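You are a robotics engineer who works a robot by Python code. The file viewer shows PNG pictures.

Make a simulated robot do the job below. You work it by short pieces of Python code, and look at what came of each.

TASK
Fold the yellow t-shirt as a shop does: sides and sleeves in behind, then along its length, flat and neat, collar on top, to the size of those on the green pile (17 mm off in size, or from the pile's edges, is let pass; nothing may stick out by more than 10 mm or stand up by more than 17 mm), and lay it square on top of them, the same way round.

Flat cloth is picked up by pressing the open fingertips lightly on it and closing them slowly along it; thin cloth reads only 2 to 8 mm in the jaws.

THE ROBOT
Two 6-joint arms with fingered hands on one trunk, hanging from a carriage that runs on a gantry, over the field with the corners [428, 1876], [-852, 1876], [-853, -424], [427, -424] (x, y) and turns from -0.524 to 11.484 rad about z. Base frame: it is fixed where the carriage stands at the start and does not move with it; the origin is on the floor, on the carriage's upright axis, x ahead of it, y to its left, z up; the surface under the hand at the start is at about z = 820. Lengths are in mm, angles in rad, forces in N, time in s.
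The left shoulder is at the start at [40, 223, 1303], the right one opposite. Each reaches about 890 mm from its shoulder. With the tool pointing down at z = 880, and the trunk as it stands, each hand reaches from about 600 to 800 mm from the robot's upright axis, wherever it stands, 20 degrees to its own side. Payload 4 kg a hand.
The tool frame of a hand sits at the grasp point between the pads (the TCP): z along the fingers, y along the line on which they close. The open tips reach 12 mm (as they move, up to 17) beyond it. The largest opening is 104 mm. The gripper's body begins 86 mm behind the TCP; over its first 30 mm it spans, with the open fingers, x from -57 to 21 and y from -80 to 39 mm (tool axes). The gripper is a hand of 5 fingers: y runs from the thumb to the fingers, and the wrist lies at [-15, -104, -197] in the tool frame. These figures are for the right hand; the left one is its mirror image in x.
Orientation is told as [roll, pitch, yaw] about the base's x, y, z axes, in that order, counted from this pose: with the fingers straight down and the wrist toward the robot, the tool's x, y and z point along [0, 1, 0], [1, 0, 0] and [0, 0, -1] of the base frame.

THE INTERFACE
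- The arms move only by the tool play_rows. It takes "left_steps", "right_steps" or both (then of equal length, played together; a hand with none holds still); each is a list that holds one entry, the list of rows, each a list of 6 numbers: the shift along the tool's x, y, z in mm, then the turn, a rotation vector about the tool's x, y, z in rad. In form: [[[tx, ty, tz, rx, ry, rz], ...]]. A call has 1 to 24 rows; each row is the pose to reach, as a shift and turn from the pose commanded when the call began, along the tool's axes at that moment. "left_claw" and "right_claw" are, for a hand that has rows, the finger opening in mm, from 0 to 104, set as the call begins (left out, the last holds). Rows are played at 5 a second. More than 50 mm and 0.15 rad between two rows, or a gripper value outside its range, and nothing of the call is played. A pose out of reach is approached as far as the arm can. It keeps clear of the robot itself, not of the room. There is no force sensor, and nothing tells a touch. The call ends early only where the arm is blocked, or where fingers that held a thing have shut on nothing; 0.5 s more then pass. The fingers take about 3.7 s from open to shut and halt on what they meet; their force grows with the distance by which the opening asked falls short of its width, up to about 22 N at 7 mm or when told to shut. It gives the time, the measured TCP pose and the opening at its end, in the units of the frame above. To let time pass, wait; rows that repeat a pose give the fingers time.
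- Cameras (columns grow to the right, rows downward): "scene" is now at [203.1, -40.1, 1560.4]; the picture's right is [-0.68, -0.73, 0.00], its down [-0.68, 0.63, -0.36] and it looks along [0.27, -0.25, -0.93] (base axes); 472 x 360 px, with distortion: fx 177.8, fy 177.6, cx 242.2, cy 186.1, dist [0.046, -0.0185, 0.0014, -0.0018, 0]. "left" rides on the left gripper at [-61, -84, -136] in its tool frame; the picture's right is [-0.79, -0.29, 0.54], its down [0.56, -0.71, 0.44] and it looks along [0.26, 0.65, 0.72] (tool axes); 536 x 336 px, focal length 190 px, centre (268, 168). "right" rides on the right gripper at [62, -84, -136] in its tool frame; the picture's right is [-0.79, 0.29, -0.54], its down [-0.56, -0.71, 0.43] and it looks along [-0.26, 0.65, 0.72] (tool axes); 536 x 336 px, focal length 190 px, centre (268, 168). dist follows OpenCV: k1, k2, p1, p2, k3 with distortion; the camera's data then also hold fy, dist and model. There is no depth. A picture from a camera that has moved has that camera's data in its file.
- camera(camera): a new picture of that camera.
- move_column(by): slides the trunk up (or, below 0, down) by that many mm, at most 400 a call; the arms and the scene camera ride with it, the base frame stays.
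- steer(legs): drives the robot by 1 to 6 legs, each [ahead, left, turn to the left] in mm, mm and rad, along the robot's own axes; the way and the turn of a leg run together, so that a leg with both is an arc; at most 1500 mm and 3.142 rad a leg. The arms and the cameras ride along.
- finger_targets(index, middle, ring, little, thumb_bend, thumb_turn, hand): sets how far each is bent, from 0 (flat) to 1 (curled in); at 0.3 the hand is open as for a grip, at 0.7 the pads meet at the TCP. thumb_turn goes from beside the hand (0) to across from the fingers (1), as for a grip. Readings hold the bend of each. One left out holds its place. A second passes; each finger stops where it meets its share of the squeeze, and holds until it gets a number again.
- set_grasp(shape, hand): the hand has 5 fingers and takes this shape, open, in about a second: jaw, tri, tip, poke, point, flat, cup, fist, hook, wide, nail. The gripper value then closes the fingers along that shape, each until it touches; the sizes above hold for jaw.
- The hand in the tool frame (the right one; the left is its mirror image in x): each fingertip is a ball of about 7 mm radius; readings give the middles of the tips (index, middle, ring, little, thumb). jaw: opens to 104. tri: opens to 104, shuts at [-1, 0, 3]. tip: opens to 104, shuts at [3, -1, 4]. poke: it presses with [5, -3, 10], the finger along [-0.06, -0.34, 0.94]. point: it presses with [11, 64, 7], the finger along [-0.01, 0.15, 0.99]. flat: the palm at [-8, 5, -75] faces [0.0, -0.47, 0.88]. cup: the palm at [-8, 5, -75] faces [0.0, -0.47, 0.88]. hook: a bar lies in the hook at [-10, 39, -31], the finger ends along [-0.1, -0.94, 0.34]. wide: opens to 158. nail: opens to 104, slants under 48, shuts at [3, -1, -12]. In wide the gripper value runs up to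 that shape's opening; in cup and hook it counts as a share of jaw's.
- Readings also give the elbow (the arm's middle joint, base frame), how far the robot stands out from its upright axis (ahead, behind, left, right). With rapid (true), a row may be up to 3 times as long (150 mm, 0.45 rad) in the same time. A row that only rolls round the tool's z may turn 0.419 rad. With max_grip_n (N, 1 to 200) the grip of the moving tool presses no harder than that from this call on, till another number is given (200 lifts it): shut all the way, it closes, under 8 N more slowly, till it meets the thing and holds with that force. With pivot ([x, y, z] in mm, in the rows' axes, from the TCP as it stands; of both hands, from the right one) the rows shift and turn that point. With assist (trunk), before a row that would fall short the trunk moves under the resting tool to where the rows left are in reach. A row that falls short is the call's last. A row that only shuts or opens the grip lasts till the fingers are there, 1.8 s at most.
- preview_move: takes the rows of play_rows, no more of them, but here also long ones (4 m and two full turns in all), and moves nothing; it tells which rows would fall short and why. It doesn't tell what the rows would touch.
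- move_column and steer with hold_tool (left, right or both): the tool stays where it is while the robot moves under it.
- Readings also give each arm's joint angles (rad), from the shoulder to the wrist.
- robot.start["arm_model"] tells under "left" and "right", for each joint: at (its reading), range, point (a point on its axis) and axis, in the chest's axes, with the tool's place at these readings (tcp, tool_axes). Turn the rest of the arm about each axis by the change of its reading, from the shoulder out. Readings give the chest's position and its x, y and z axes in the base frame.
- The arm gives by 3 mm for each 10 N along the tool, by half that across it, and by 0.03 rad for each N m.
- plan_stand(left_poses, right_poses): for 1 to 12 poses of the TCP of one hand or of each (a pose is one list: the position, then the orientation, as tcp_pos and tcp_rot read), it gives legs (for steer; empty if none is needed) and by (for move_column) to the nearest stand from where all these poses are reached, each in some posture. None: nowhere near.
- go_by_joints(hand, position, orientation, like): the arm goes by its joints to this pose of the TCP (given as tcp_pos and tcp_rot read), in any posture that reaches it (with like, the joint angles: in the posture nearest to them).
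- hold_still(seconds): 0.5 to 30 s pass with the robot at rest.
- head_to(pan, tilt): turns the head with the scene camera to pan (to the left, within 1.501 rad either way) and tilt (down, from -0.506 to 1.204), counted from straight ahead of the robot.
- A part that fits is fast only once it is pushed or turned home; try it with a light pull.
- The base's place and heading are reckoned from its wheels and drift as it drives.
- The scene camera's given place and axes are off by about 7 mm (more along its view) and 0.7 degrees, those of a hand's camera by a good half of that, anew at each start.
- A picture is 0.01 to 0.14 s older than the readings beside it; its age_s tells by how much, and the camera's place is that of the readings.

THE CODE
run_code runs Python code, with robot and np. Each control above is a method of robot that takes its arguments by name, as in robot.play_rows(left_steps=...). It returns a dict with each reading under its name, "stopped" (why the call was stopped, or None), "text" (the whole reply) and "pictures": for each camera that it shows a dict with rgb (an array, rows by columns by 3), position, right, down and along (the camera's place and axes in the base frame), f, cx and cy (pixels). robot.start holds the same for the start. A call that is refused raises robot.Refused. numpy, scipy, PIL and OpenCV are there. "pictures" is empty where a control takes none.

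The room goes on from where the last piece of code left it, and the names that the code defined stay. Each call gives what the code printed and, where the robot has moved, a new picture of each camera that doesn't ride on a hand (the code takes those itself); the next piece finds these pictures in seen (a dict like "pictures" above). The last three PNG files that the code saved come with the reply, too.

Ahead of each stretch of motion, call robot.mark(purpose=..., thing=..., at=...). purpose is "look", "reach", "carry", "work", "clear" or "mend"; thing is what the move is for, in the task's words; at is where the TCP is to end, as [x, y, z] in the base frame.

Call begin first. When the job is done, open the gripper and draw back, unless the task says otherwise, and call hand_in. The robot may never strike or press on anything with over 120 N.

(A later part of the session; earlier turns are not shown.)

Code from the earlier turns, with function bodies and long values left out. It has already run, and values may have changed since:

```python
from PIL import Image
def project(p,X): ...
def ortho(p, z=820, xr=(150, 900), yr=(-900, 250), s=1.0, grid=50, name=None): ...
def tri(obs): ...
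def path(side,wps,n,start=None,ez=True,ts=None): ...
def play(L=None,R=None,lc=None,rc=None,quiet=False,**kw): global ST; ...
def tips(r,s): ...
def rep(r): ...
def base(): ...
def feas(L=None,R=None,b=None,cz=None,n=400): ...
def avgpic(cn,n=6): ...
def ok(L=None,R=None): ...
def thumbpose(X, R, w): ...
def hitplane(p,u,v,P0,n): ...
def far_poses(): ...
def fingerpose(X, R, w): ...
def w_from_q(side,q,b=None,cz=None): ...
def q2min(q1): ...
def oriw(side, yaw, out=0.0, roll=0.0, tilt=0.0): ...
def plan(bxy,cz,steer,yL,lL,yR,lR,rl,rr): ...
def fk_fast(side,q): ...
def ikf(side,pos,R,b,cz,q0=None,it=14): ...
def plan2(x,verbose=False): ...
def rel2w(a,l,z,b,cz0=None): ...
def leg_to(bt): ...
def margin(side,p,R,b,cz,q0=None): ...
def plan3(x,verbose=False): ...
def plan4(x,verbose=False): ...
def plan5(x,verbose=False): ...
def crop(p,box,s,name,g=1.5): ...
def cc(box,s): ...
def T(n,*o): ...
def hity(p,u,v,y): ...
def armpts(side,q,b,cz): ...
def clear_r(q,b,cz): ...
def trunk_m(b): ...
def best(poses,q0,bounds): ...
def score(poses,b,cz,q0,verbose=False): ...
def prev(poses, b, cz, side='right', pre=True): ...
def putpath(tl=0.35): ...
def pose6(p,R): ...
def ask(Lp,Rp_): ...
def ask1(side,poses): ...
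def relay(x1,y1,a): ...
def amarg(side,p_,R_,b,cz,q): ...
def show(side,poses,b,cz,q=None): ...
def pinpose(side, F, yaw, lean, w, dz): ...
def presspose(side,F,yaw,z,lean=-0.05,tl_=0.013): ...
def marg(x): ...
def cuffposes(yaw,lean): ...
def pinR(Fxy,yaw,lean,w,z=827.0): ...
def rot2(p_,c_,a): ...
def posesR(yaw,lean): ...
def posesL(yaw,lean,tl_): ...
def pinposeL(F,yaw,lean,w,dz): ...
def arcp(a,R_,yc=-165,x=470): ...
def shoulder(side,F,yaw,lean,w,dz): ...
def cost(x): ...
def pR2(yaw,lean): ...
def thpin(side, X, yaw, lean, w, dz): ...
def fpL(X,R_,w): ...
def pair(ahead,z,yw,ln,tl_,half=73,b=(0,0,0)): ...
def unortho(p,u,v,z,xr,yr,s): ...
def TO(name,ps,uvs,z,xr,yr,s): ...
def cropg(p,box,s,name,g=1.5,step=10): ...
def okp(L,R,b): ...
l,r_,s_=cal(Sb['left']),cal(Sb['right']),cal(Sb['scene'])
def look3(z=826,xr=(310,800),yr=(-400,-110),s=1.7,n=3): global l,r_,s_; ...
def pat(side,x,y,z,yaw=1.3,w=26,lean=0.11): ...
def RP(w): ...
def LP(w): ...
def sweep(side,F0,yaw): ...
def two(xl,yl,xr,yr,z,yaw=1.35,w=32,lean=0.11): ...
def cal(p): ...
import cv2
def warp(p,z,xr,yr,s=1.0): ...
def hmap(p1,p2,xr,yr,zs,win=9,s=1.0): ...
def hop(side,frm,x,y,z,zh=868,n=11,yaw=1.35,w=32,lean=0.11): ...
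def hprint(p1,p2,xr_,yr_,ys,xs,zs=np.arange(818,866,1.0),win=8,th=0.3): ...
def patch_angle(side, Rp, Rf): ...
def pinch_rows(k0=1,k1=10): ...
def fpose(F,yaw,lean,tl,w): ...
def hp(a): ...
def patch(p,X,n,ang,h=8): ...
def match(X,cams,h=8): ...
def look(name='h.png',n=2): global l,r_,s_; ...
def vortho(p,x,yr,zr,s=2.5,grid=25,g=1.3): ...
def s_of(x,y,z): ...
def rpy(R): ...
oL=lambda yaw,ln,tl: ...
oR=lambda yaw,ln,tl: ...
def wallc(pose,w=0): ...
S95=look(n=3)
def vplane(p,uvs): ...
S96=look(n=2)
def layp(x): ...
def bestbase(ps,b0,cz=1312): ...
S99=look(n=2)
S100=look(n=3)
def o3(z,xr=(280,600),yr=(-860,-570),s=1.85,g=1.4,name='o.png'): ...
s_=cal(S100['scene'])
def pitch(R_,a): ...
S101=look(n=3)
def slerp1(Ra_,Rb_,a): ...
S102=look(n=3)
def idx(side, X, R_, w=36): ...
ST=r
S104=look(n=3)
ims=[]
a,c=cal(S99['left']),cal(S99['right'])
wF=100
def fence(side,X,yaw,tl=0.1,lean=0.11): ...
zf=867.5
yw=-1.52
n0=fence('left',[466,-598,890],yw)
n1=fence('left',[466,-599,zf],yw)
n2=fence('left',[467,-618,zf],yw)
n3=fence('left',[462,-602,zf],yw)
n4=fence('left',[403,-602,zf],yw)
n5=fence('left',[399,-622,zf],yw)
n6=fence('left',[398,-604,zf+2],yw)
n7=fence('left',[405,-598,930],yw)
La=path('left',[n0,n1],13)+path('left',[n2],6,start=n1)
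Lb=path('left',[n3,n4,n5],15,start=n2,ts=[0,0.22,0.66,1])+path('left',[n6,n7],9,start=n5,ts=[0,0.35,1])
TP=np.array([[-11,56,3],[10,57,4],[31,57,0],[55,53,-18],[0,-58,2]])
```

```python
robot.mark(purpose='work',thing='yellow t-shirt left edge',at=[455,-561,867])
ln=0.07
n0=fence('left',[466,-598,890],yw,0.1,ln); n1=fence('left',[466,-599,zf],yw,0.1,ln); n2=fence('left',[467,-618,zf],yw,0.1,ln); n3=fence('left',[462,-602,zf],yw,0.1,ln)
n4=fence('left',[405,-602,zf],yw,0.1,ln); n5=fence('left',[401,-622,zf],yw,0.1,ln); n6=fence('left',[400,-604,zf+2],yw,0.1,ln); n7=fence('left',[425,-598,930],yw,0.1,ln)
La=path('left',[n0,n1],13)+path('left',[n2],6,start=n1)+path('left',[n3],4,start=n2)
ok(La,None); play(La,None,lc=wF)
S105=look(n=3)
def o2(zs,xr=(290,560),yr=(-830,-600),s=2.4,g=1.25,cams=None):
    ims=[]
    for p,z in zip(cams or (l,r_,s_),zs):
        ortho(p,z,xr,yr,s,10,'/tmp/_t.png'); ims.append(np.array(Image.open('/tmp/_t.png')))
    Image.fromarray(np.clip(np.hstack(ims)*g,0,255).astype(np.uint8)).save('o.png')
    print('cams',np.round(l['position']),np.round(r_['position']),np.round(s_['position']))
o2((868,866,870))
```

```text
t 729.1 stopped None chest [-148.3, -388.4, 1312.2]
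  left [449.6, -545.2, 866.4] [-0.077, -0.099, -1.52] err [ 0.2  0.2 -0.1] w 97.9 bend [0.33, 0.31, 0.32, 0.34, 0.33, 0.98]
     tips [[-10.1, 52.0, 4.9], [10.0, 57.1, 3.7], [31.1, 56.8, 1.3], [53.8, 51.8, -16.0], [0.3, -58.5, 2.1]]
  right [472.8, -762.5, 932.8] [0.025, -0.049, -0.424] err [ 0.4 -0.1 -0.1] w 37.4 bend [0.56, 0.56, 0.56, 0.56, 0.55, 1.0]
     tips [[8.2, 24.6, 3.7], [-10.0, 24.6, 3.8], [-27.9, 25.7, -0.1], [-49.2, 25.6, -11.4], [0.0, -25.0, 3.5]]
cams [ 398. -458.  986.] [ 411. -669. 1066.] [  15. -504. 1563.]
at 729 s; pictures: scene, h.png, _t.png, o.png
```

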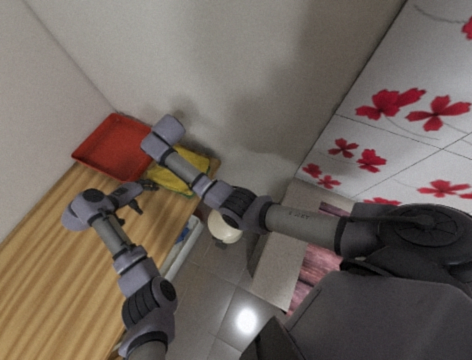

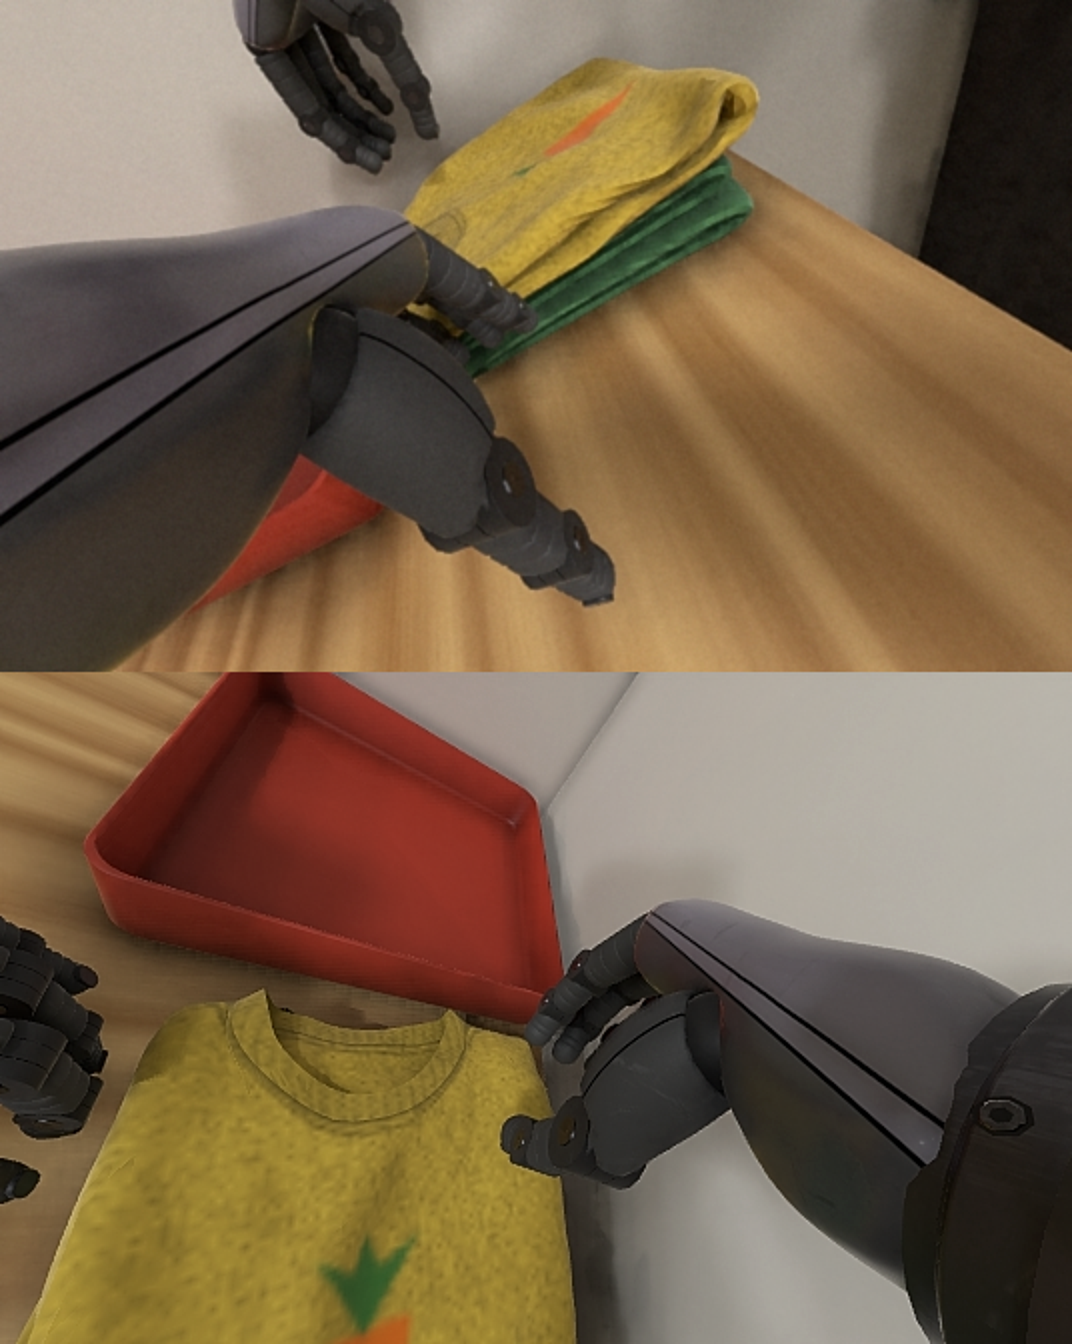

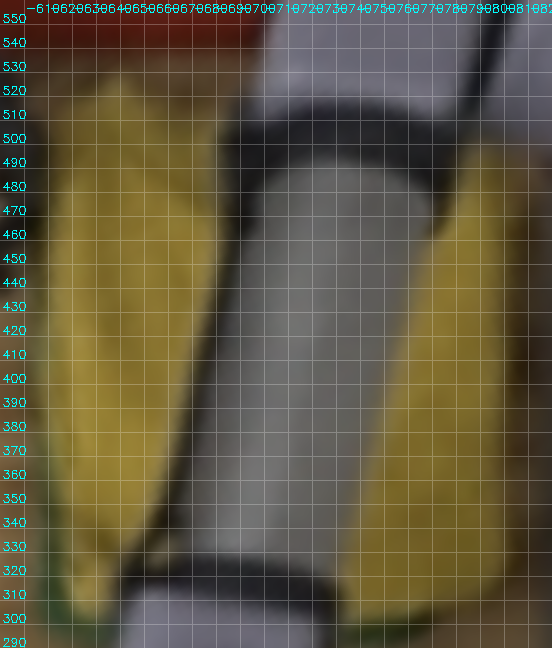

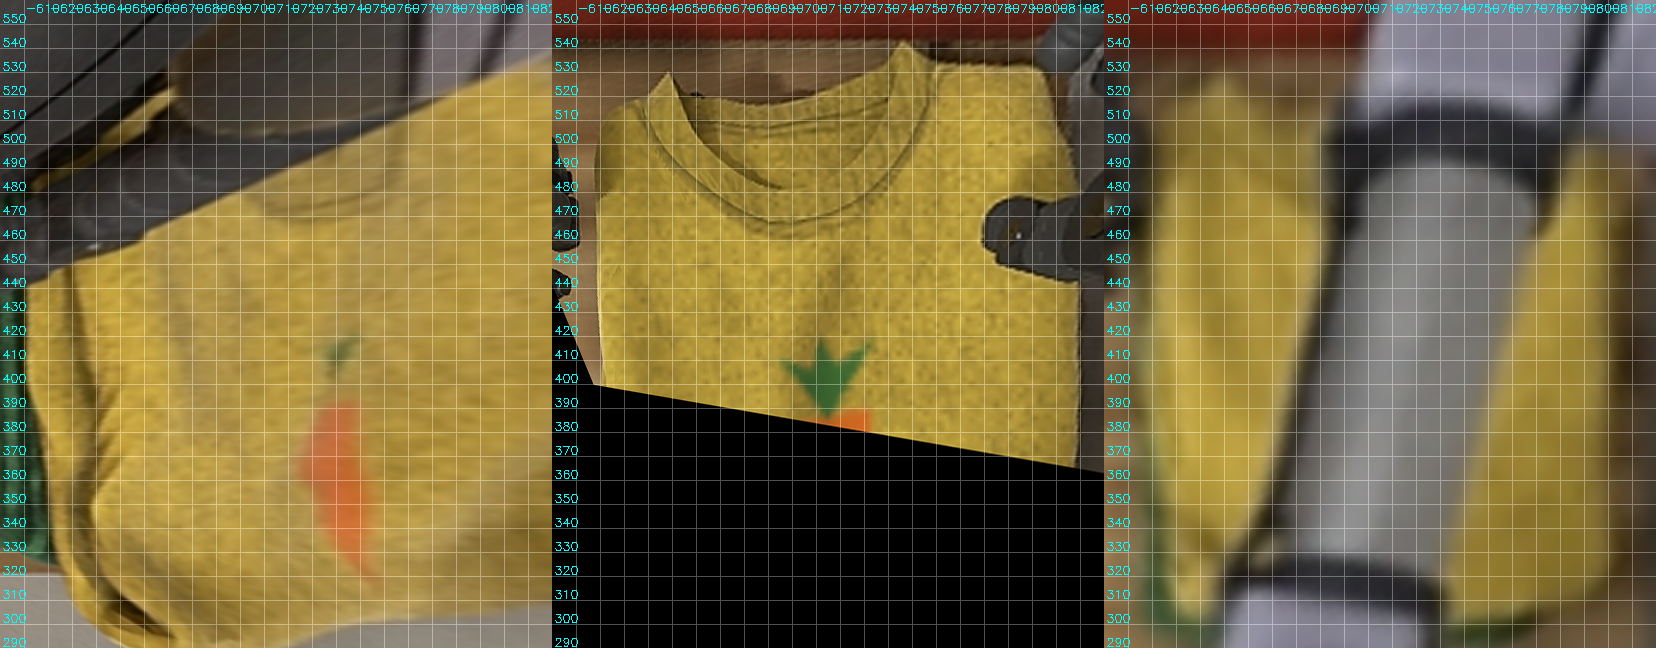

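```python
def sortho(p,y,xr,zr,s=4,grid=10,g=1.5):
    zs=np.arange(zr[1],zr[0],-1/s); xs=np.arange(xr[1],xr[0],-1/s)
    X,Z=np.meshgrid(xs,zs); W=np.stack([X,np.full_like(X,y),Z],-1)
    uv=project(p,W).astype(np.float32)
    im=cv2.remap(np.clip(np.asarray(p['rgb'])*g,0,255).astype(np.uint8),uv[...,0],uv[...,1],cv2.INTER_CUBIC); ov=im.copy()
    for z in range(int(np.ceil(zr[0]/grid))*grid,int(zr[1]),grid):
        r=int(round((zr[1]-z)*s)); cv2.line(ov,(0,r),(im.shape[1],r),(255,255,255),1)
    for x in range(int(np.ceil(xr[0]/grid))*grid,int(xr[1]),grid):
        c=int(round((xr[1]-x)*s)); cv2.line(ov,(c,0),(c,im.shape[0]),(255,255,255),1)
    im=cv2.addWeighted(ov,0.2,im,0.8,0)
    for z in range(int(np.ceil(zr[0]/grid))*grid,int(zr[1]),grid): cv2.putText(im,str(z),(2,int(round((zr[1]-z)*s))-2),0,0.4,(0,255,255),1)
    for x in range(int(np.ceil(xr[0]/grid))*grid,int(xr[1]),grid): cv2.putText(im,str(x),(int(round((xr[1]-x)*s))+1,12),0,0.4,(0,255,255),1)
    return im
Image.fromarray(np.vstack([sortho(l,-630,(280,470),(810,920),5),sortho(cal(S104['left']),-630,(280,470),(810,920),5)])).save('a.png')
hprint(l,cal(S104['left']),(290,420),(-820,-620),range(-635,-811,-10),range(400,295,-7),zs=np.arange(855,910,1.0),win=4.5,th=0.4)
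```

```text
x\y   -635  -645  -655  -665  -675  -685  -695  -705  -715  -725  -735  -745  -755  -765  -775  -785  -795  -805
 400   888   887   883   883   883   885   884     .   859   878   877   879   883   885   889   890   867   890
 393   887   887   884   883   883   886     .     .     .   878   878   879   883   888   889   889   890   890
 386   886   886   885   884   884   886   886     .     .   877   879   881   884   888   889   857     .   872
 379   885   885   884   884   884   885   885     .   858   879   879   883   886     .     .   887     .   871
 372   883   883   884   884   884   889     .     .   857   879   883   885   886     .     .   886     .   884
 365   881   882   883   884   884   897   880   879   877   880   884   886   909     .   888   886   898   906
 358   877   879   881   882   883   882   881   880   879   881   884   885   897   883   888   886     .     .
 351   876   878   880   881   882   882   881   880   880   882   883   883   890   882   882   886   887   869
 344   877   878   879   880   881   882   881   881   881   881   882     .   890   880   881   883   886   869
 337   859   878   878   880   881   882   881   881   881   881   881   891   880   880   881   882   884   885
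 330   859   879   879   880   882   883   882   881   881   881   881   881   881   881   881   882   883   883
 323   860   892   882   884   885   884   884   883   882   882   882   881     .     .   881   882   883   855
 316   893   890   889   888   886     .     .   868   871   870   878   856     .     .     .   881   884   855
 309   892     .   887   887   886   884   881   879   877   876   875   875   874     .     .   880     .     .
 302   890   883     .   884   885   883   882   880   878   876   874   874   872     .     .     .   869   900
at 729 s; pictures: a.png
```

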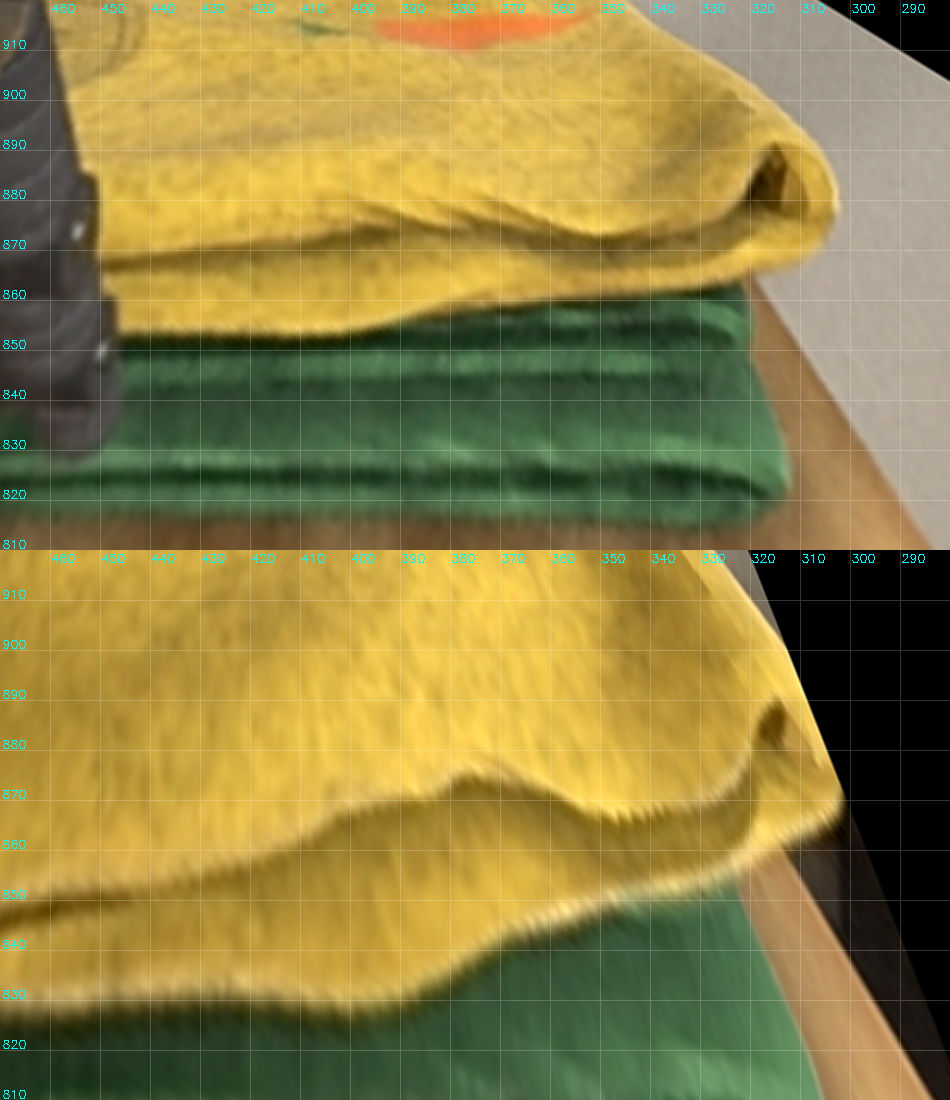

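```python
ims=[]
for S,c,box in ((S105,'left',(320,30,400,130)),(S104,'left',(456,130,536,230)),(S101,'left',(275,215,355,315)),(S102,'left',(270,185,350,285))):
    cropg(S[c],box,7,'/tmp/_t.png',2.2); ims.append(np.array(Image.open('/tmp/_t.png')))
Image.fromarray(np.hstack(ims[:2])).save('a.png'); Image.fromarray(np.hstack(ims[2:])).save('b.png')
ims=[]
for S,c,box in ((S101,'right',(0,120,80,220)),(S102,'right',(30,130,110,230))):
    cropg(S[c],box,7,'/tmp/_t.png',2.2); ims.append(np.array(Image.open('/tmp/_t.png')))
Image.fromarray(np.hstack(ims)).save('c.png')
```

```text
at 729 s; pictures: b.png, _t.png, c.png
```

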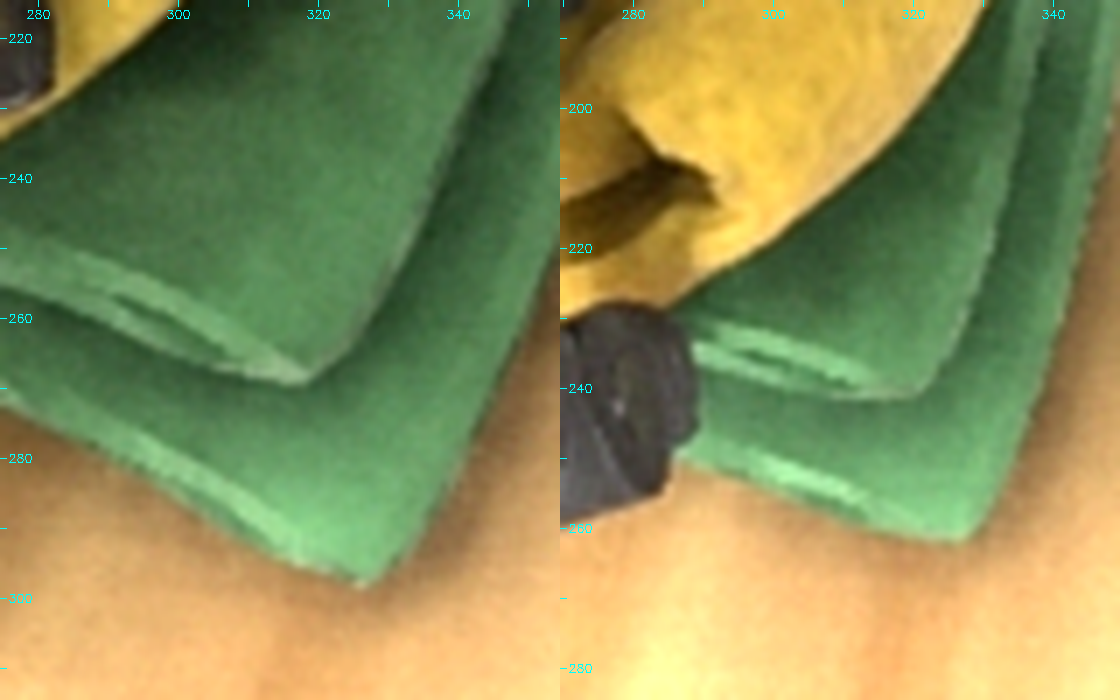

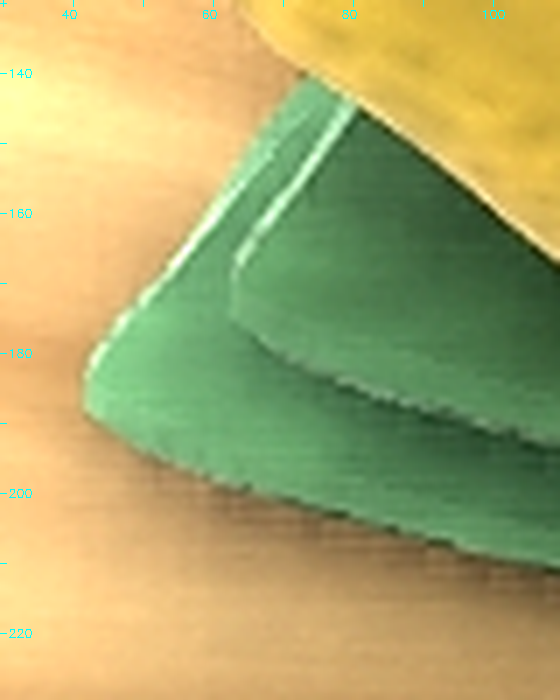

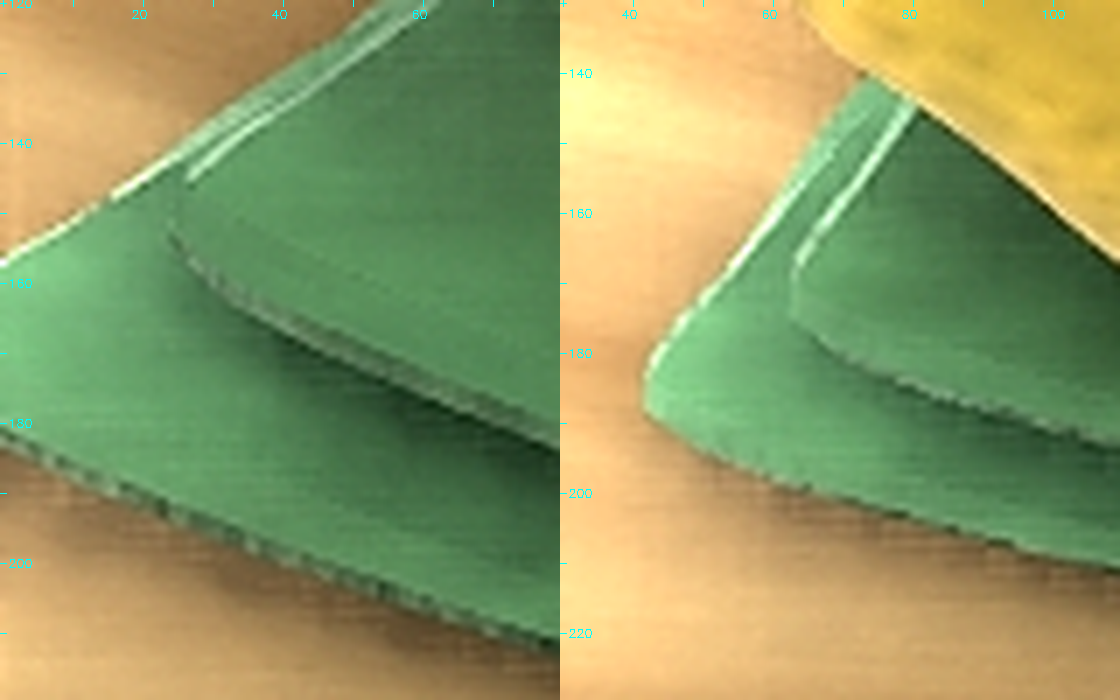

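View a.png

```text
The path a.png is not an absolute path, it should start with `/`. Maybe you meant /a.png?
```

```python
a,c=cal(S102['left']),cal(S102['right'])
Xt,_=tri([(a,320,240.5),(c,63.5,172)]); Xb,_=tri([(a,327.5,261),(c,42.5,186)])
print(np.round(Xt,1),np.round(Xb,1))
for nm,S in (('105',S105),('104',S104)):
    p=cal(S['left']); print(nm,np.round(project(p,Xt),1),np.round(project(p,Xb),1))
ims=[]
for S,c_,box in ((S105,'left',(320,30,400,130)),(S104,'left',(456,130,536,230))):
    cropg(S[c_],box,8,'/tmp/_t.png',2.2); im=np.array(Image.open('/tmp/_t.png')); p=cal(S[c_])
    for X in (Xt,Xb):
        u,v=project(p,X); cv2.circle(im,(int((u-box[0]+0.5)*8),int((v-box[1]+0.5)*8)),5,(255,0,0),2)
    ims.append(im)
Image.fromarray(np.hstack(ims)).save('a.png')
```

```text
[ 319.9 -632.1  847.8] [ 316.7 -621.9  827.8]
105 [364.6  87.8] [376.  105.2]
104 [489.9 177.9] [494.6 196.7]
at 729 s; pictures: _t.png, a.png
```

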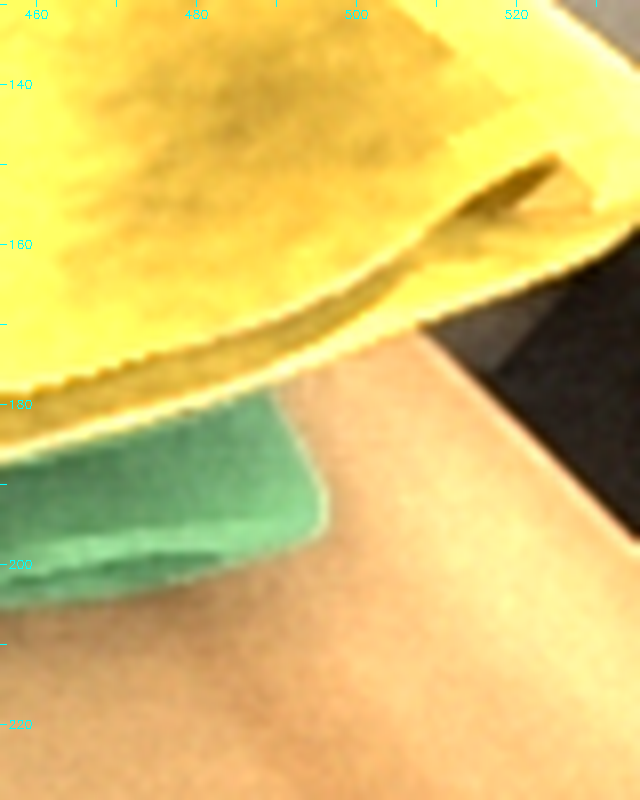

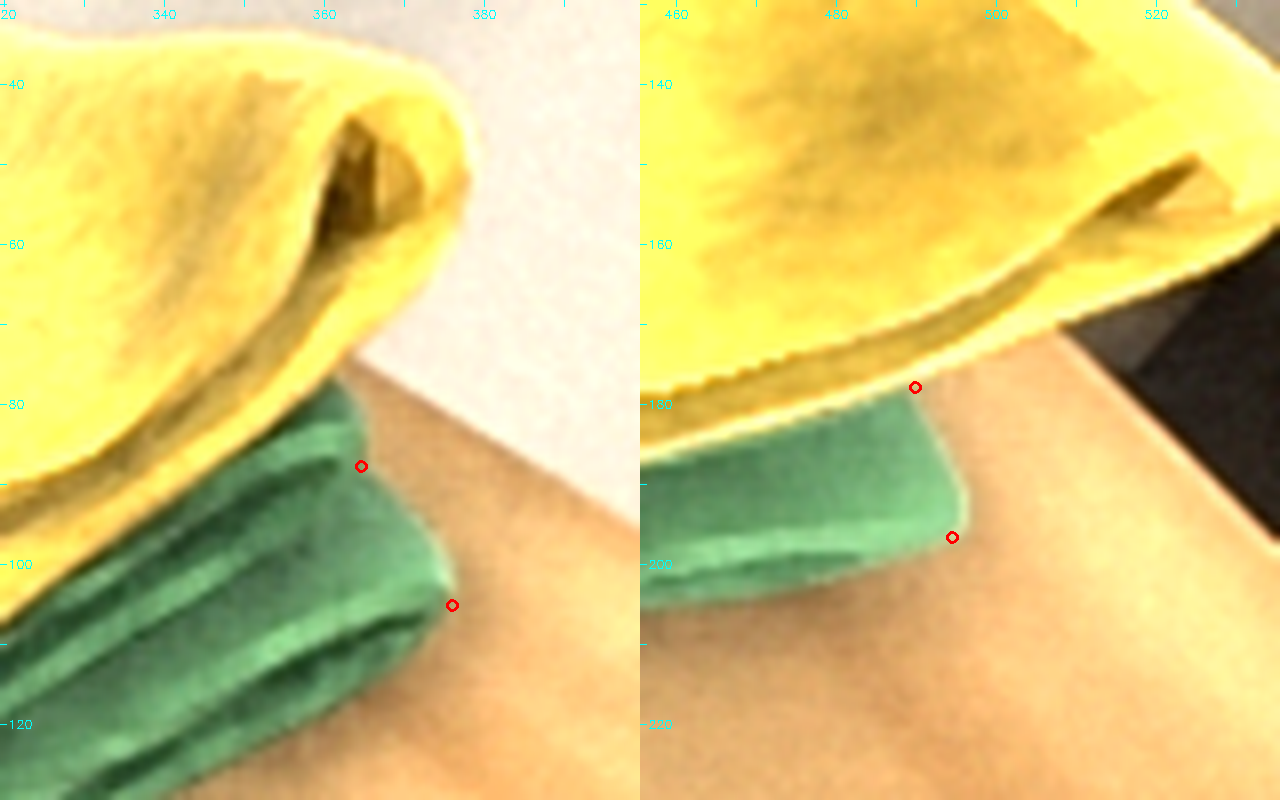

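```python
zf=868.3
F_=lambda x,y,z=None,yaw=-1.52: fence('left',[x,y,zf if z is None else z],yaw,0.1,ln)
n2=F_(468,-627,yaw=-1.56); n3=F_(458,-608); n4=F_(414,-606); n5=F_(407,-631); n6=F_(406,-610,870); n7=F_(430,-600,925)
La=path('left',[n2],7); La+=path('left',[n3,n4,n5],16,start=n2,ts=[0,0.27,0.62,1])
Lb=path('left',[n6,n7],10,start=n5,ts=[0,0.4,1])
ok(La,None); ok(Lb,None)
play(La,None); play(Lb,None,quiet=True)
S106=look(n=3); o2((868,868,870))
hprint(l,r_,(380,560),(-830,-610),range(-620,-816,-10),range(545,385,-15),zs=np.arange(845,905,1.0),win=5.5,th=0.35)
```

```text
t 734.6 stopped None chest [-148.3, -388.3, 1312.2]
  left [394.3, -575.0, 867.0] [-0.068, -0.099, -1.522] err [-0.1 -0.6 -0.3] w 96.7 bend [0.33, 0.32, 0.32, 0.34, 0.33, 0.98]
     tips [[-10.1, 52.0, 4.9], [10.2, 56.1, 3.3], [31.1, 56.8, 1.3], [53.8, 51.8, -16.0], [0.3, -58.5, 2.1]]
  right [472.8, -762.3, 932.8] [0.025, -0.049, -0.424] err [ 0.4  0.1 -0.1] w 37.4 bend [0.56, 0.56, 0.56, 0.56, 0.55, 1.0]
     tips [[8.2, 24.6, 3.7], [-10.0, 24.6, 3.8], [-27.9, 25.7, -0.1], [-49.2, 25.6, -11.4], [0.0, -25.0, 3.5]]
cams [ 365. -457. 1043.] [ 411. -669. 1066.] [  15. -504. 1563.]
x\y   -620  -630  -640  -650  -660  -670  -680  -690  -700  -710  -720  -730  -740  -750  -760  -770  -780  -790  -800  -810
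 545     .     .     .     .     .     .     .     .     .     .     .   885     .     .   863     .     .     .     .   904
 530     .     .     .     .     .   860     .     .     .     .     .   888   863   861   864     .     .   900   873   870
 515     .     .     .   893     .     .     .     .     .     .     .   873   870   904     .   880     .   875   872     .
 500     .   896   896     .     .     .     .   870   866     .   886     .     .     .     .     .     .     .     .     .
 485     .     .     .     .   865     .     .     .     .     .     .     .     .     .     .     .     .   884   846     .
 470   856   856   864     .   859     .     .     .     .     .     .     .     .     .     .     .     .   903   903     .
 455   856   864   863   897   849     .     .     .   862     .     .     .     .     .     .     .     .     .   862     .
 440   864   864   863     .     .     .     .     .   874     .     .     .     .     .     .     .     .   877   862   860
 425   855   864   878     .   855     .     .     .     .     .   877     .   876     .     .     .     .     .     .   887
 410   877   861   861     .     .     .     .     .   886   885     .   873   873   877     .   864   863   862     .   887
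 395     .     .     .     .     .     .   852     .     .     .     .   845   845     .     .     .     .     .     .   884
at 737 s; pictures: scene, h.png, _t.png, o.png
```

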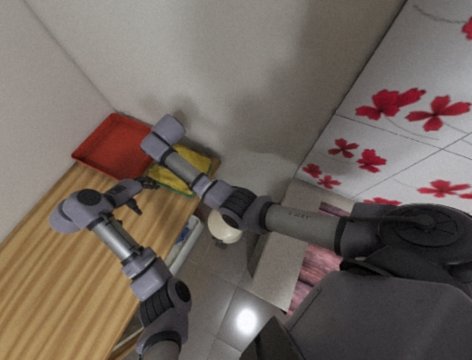

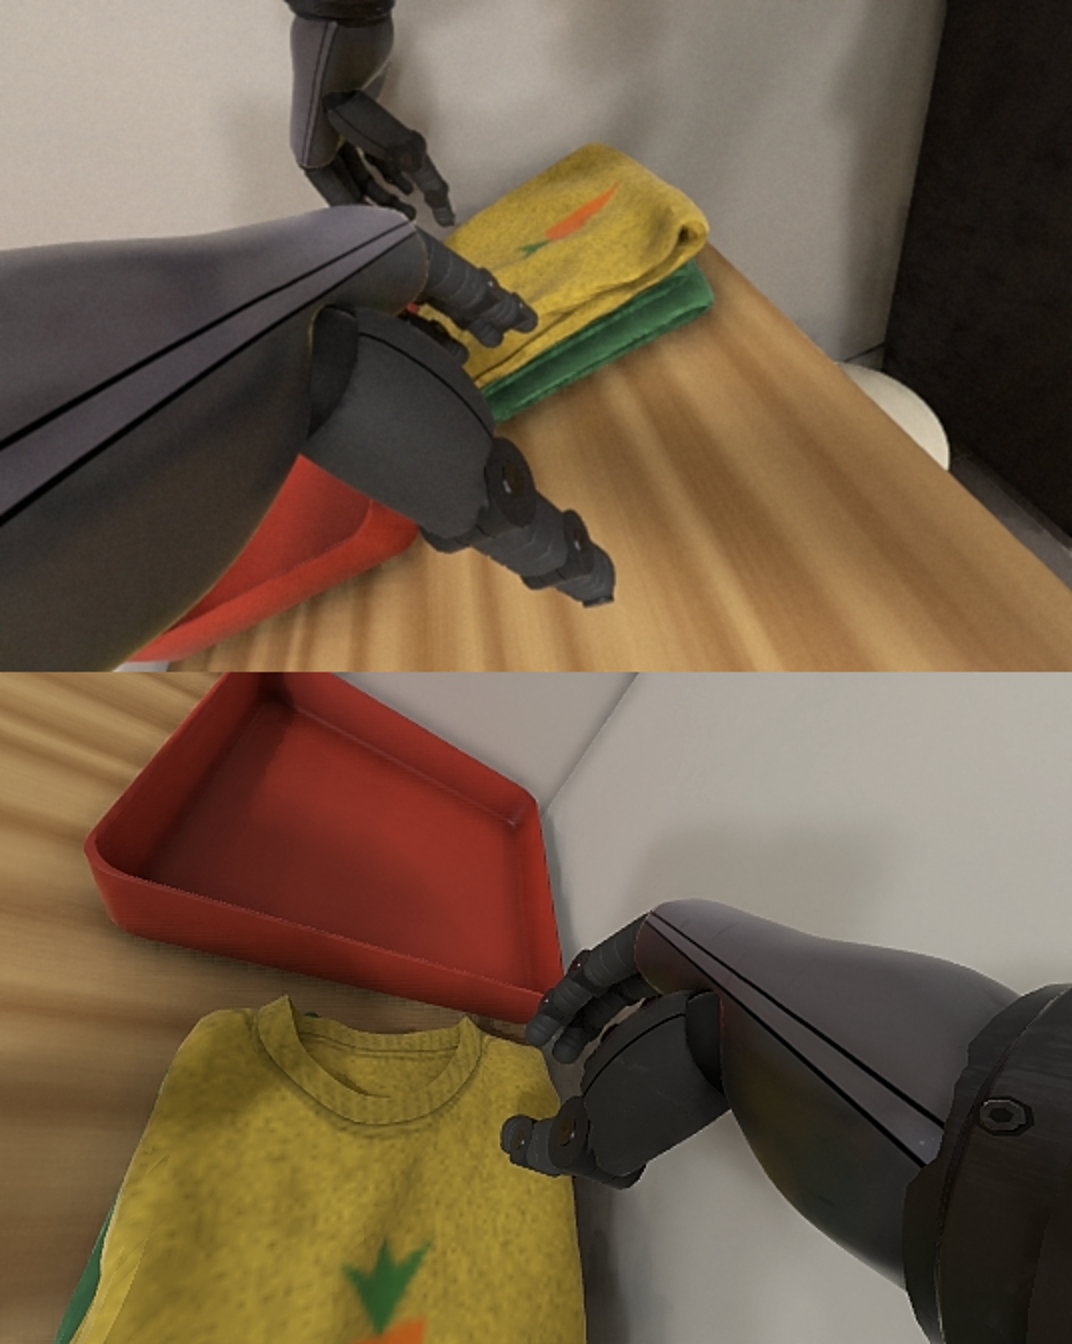

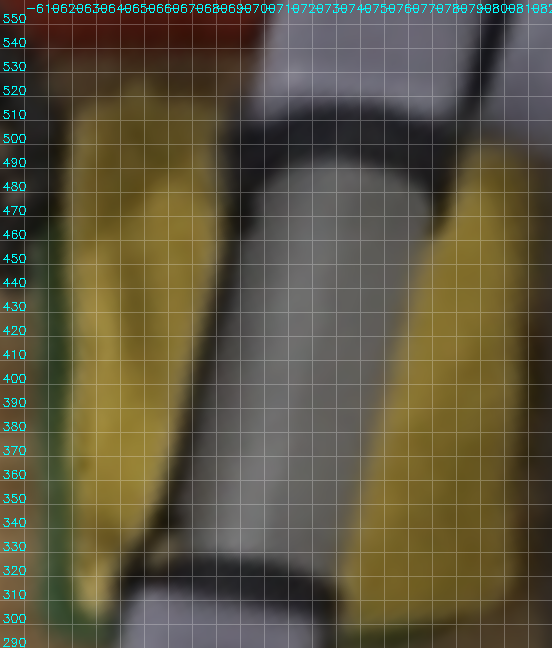

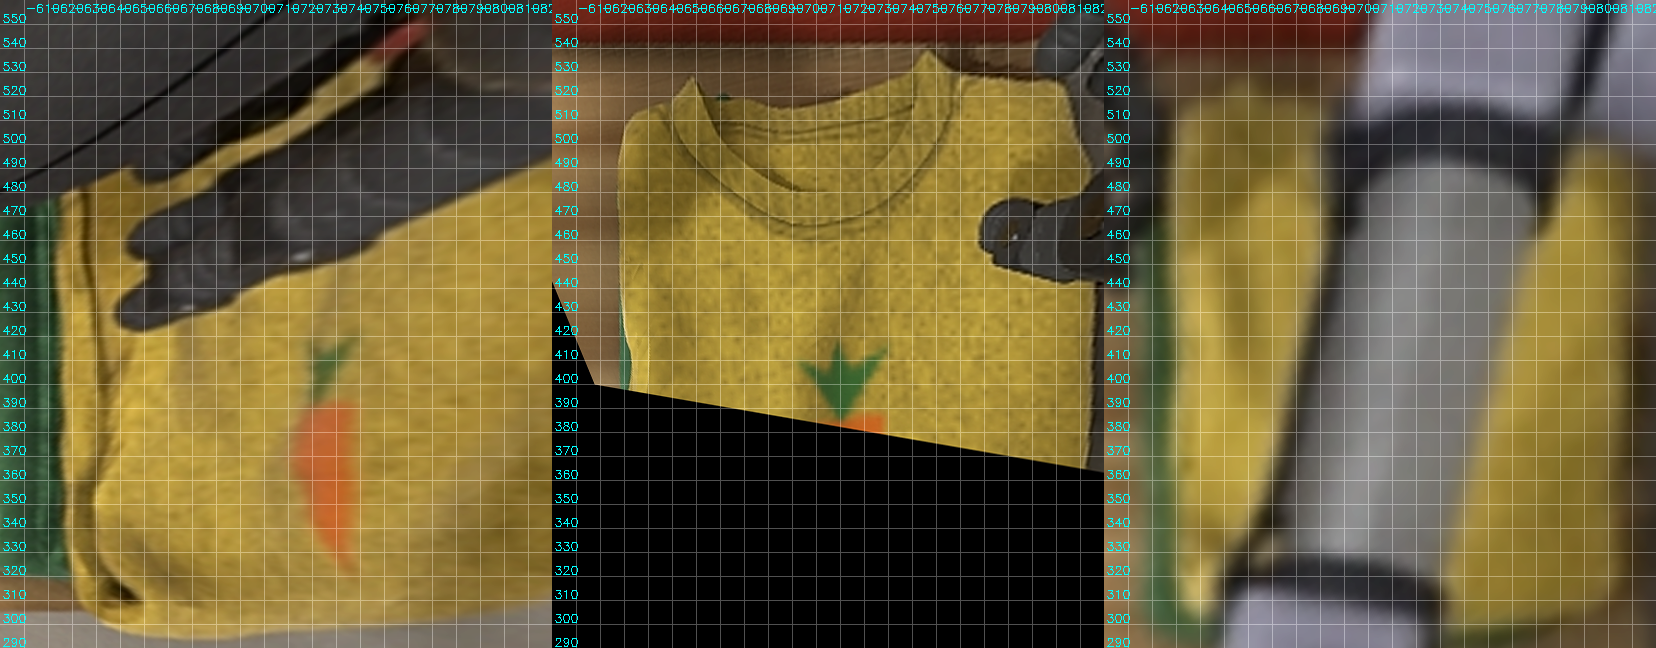

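```python
robot.mark(purpose='mend',thing='yellow t-shirt right edge',at=[455,-766,880])
Rr=oR(-0.55,0.04,0.0)
ra=idx('right',[480,-781,902],Rr,37); rb=idx('right',[480,-781,878],Rr,37); rc_=idx('right',[478,-768.5,878],Rr,37); rd=idx('right',[482,-768,925],Rr,37)
la=F_(462,-607,890); lb=F_(462,-616,zf)
La=path('left',[la,lb],10); Ra=path('right',[ra,rb],10)
La+=[lb]*7; Ra+=path('right',[rc_],6,start=rb)+[rc_]
Lb=[lb]*3+path('left',[F_(462,-604,872),F_(500,-606,935,-1.45)],9,start=lb,ts=[0,0.3,1]); Rb_=path('right',[rd],8,start=rc_)+[rd]*4
print(feas(La,Ra),wallc(rb,37)); show('right',[rb,rc_],base(),1312)
ok(La,Ra); ok(Lb,Rb_)
play(La,Ra); print(np.round(tips(ST,'right'))); play(Lb,Rb_,quiet=True)
S107=look(n=3); o2((878,868,870))
```

```text
every row is in reach 10
r [ 454. -775.  882.] [ 0.72 -0.26  0.    0.88 -0.39 -0.99  0.4 ] m 23 lim 6 elb [  63. -619. 1082.] wr [ 353. -740. 1078.]
r [ 452. -763.  882.] [ 0.7  -0.28  0.    0.9  -0.42 -1.01  0.41] m 16 lim 0 elb [  60. -610. 1079.] wr [ 351. -727. 1078.]
t 740.7 stopped None chest [-148.2, -388.5, 1312.2]
  left [449.0, -560.5, 867.2] [-0.07, -0.098, -1.522] err [-0.4 -1.1 -0.1] w 97.9 bend [0.33, 0.32, 0.32, 0.34, 0.33, 0.98]
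     tips [[-10.1, 52.0, 4.9], [10.5, 57.3, 4.0], [31.1, 56.8, 1.3], [53.8, 51.8, -16.0], [0.3, -58.5, 2.1]]
  right [452.8, -763.0, 882.6] [0.038, -0.003, -0.55] err [ 0.6 -0.4  0.9] w 34.7 bend [0.56, 0.56, 0.56, 0.56, 0.56, 1.0]
     tips [[8.2, 24.6, 3.7], [-10.0, 24.6, 3.8], [-27.9, 25.7, -0.1], [-49.2, 25.6, -11.4], [0.0, -25.0, 3.5]]
[[ 478. -769.  879.]
 [ 469. -784.  878.]
 [ 460. -800.  882.]
 [ 449. -819.  892.]
 [ 432. -750.  879.]]
cams [ 425. -468. 1052.] [ 411. -666. 1067.] [  15. -504. 1563.]
at 744 s; pictures: scene, h.png, _t.png, o.png
```

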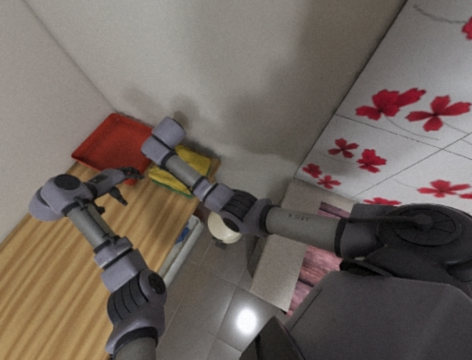

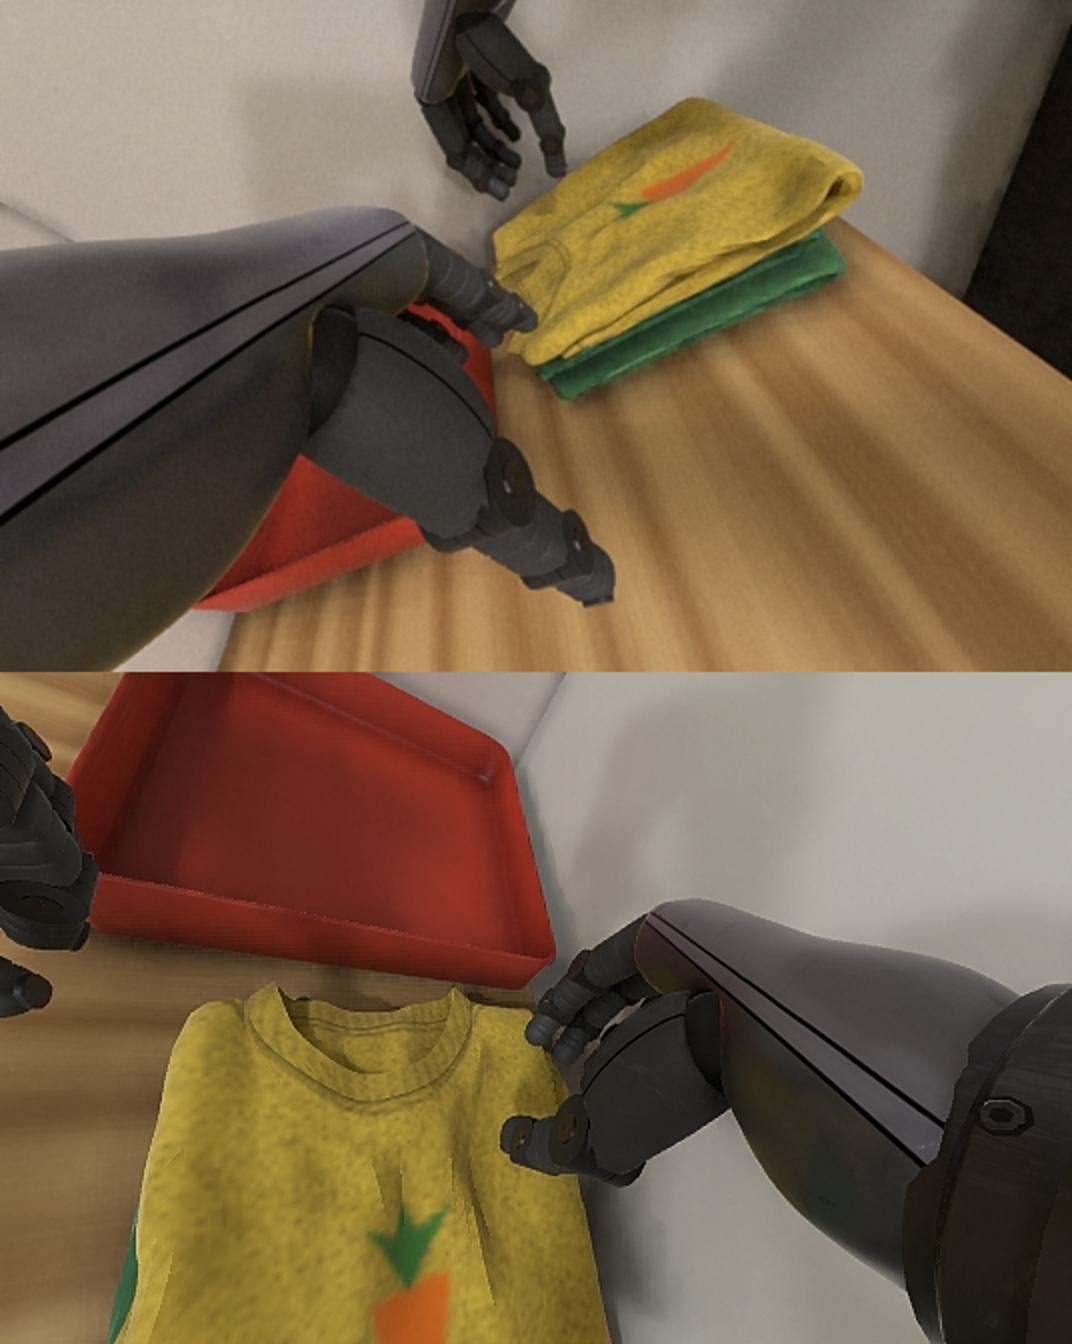

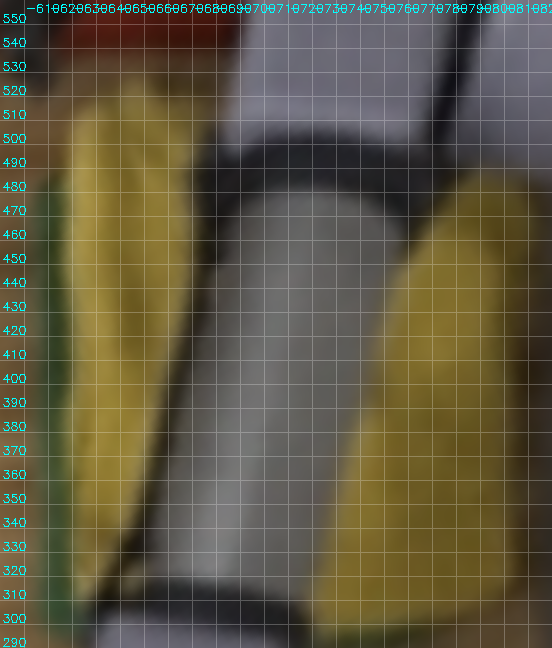

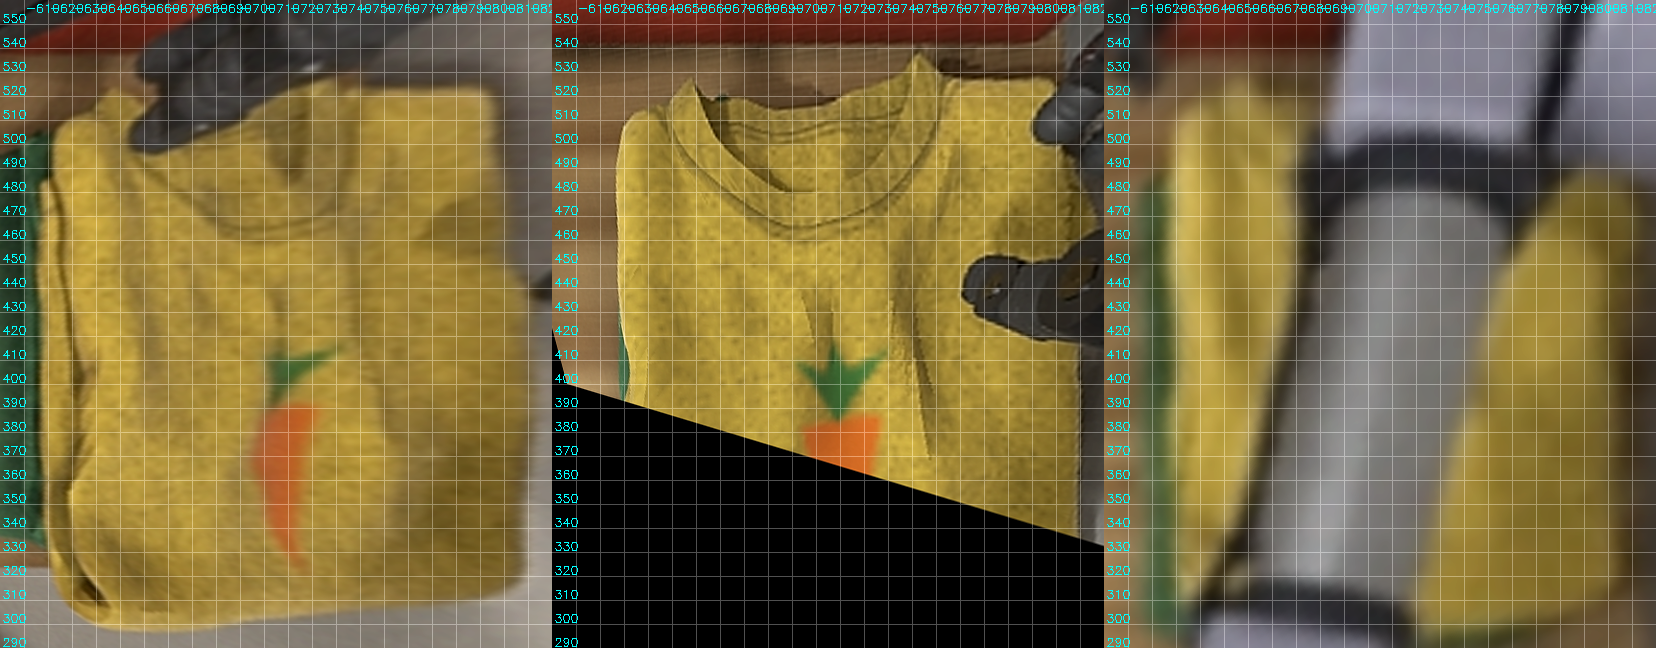

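```python
cropg(S107['right'],(235,150,325,290),8,'a.png',2.0)
S107['scene']=avgpic('scene',8); s_=cal(S107['scene'])
ims=[]
for p,z in ((r_,864),(s_,864),(cal(S104['scene']),864),(cal(S106['scene']),864)):
    ortho(p,z,(380,550),(-860,-760),4,10,'/tmp/_t.png'); ims.append(np.array(Image.open('/tmp/_t.png')))
Image.fromarray(np.clip(np.hstack(ims)*1.7,0,255).astype(np.uint8)).save('o.png')
cropg(S107['left'],(230,40,360,150),8,'b.png',1.7)
```

```text
at 744 s; pictures: _t.png, o.png, b.png
```

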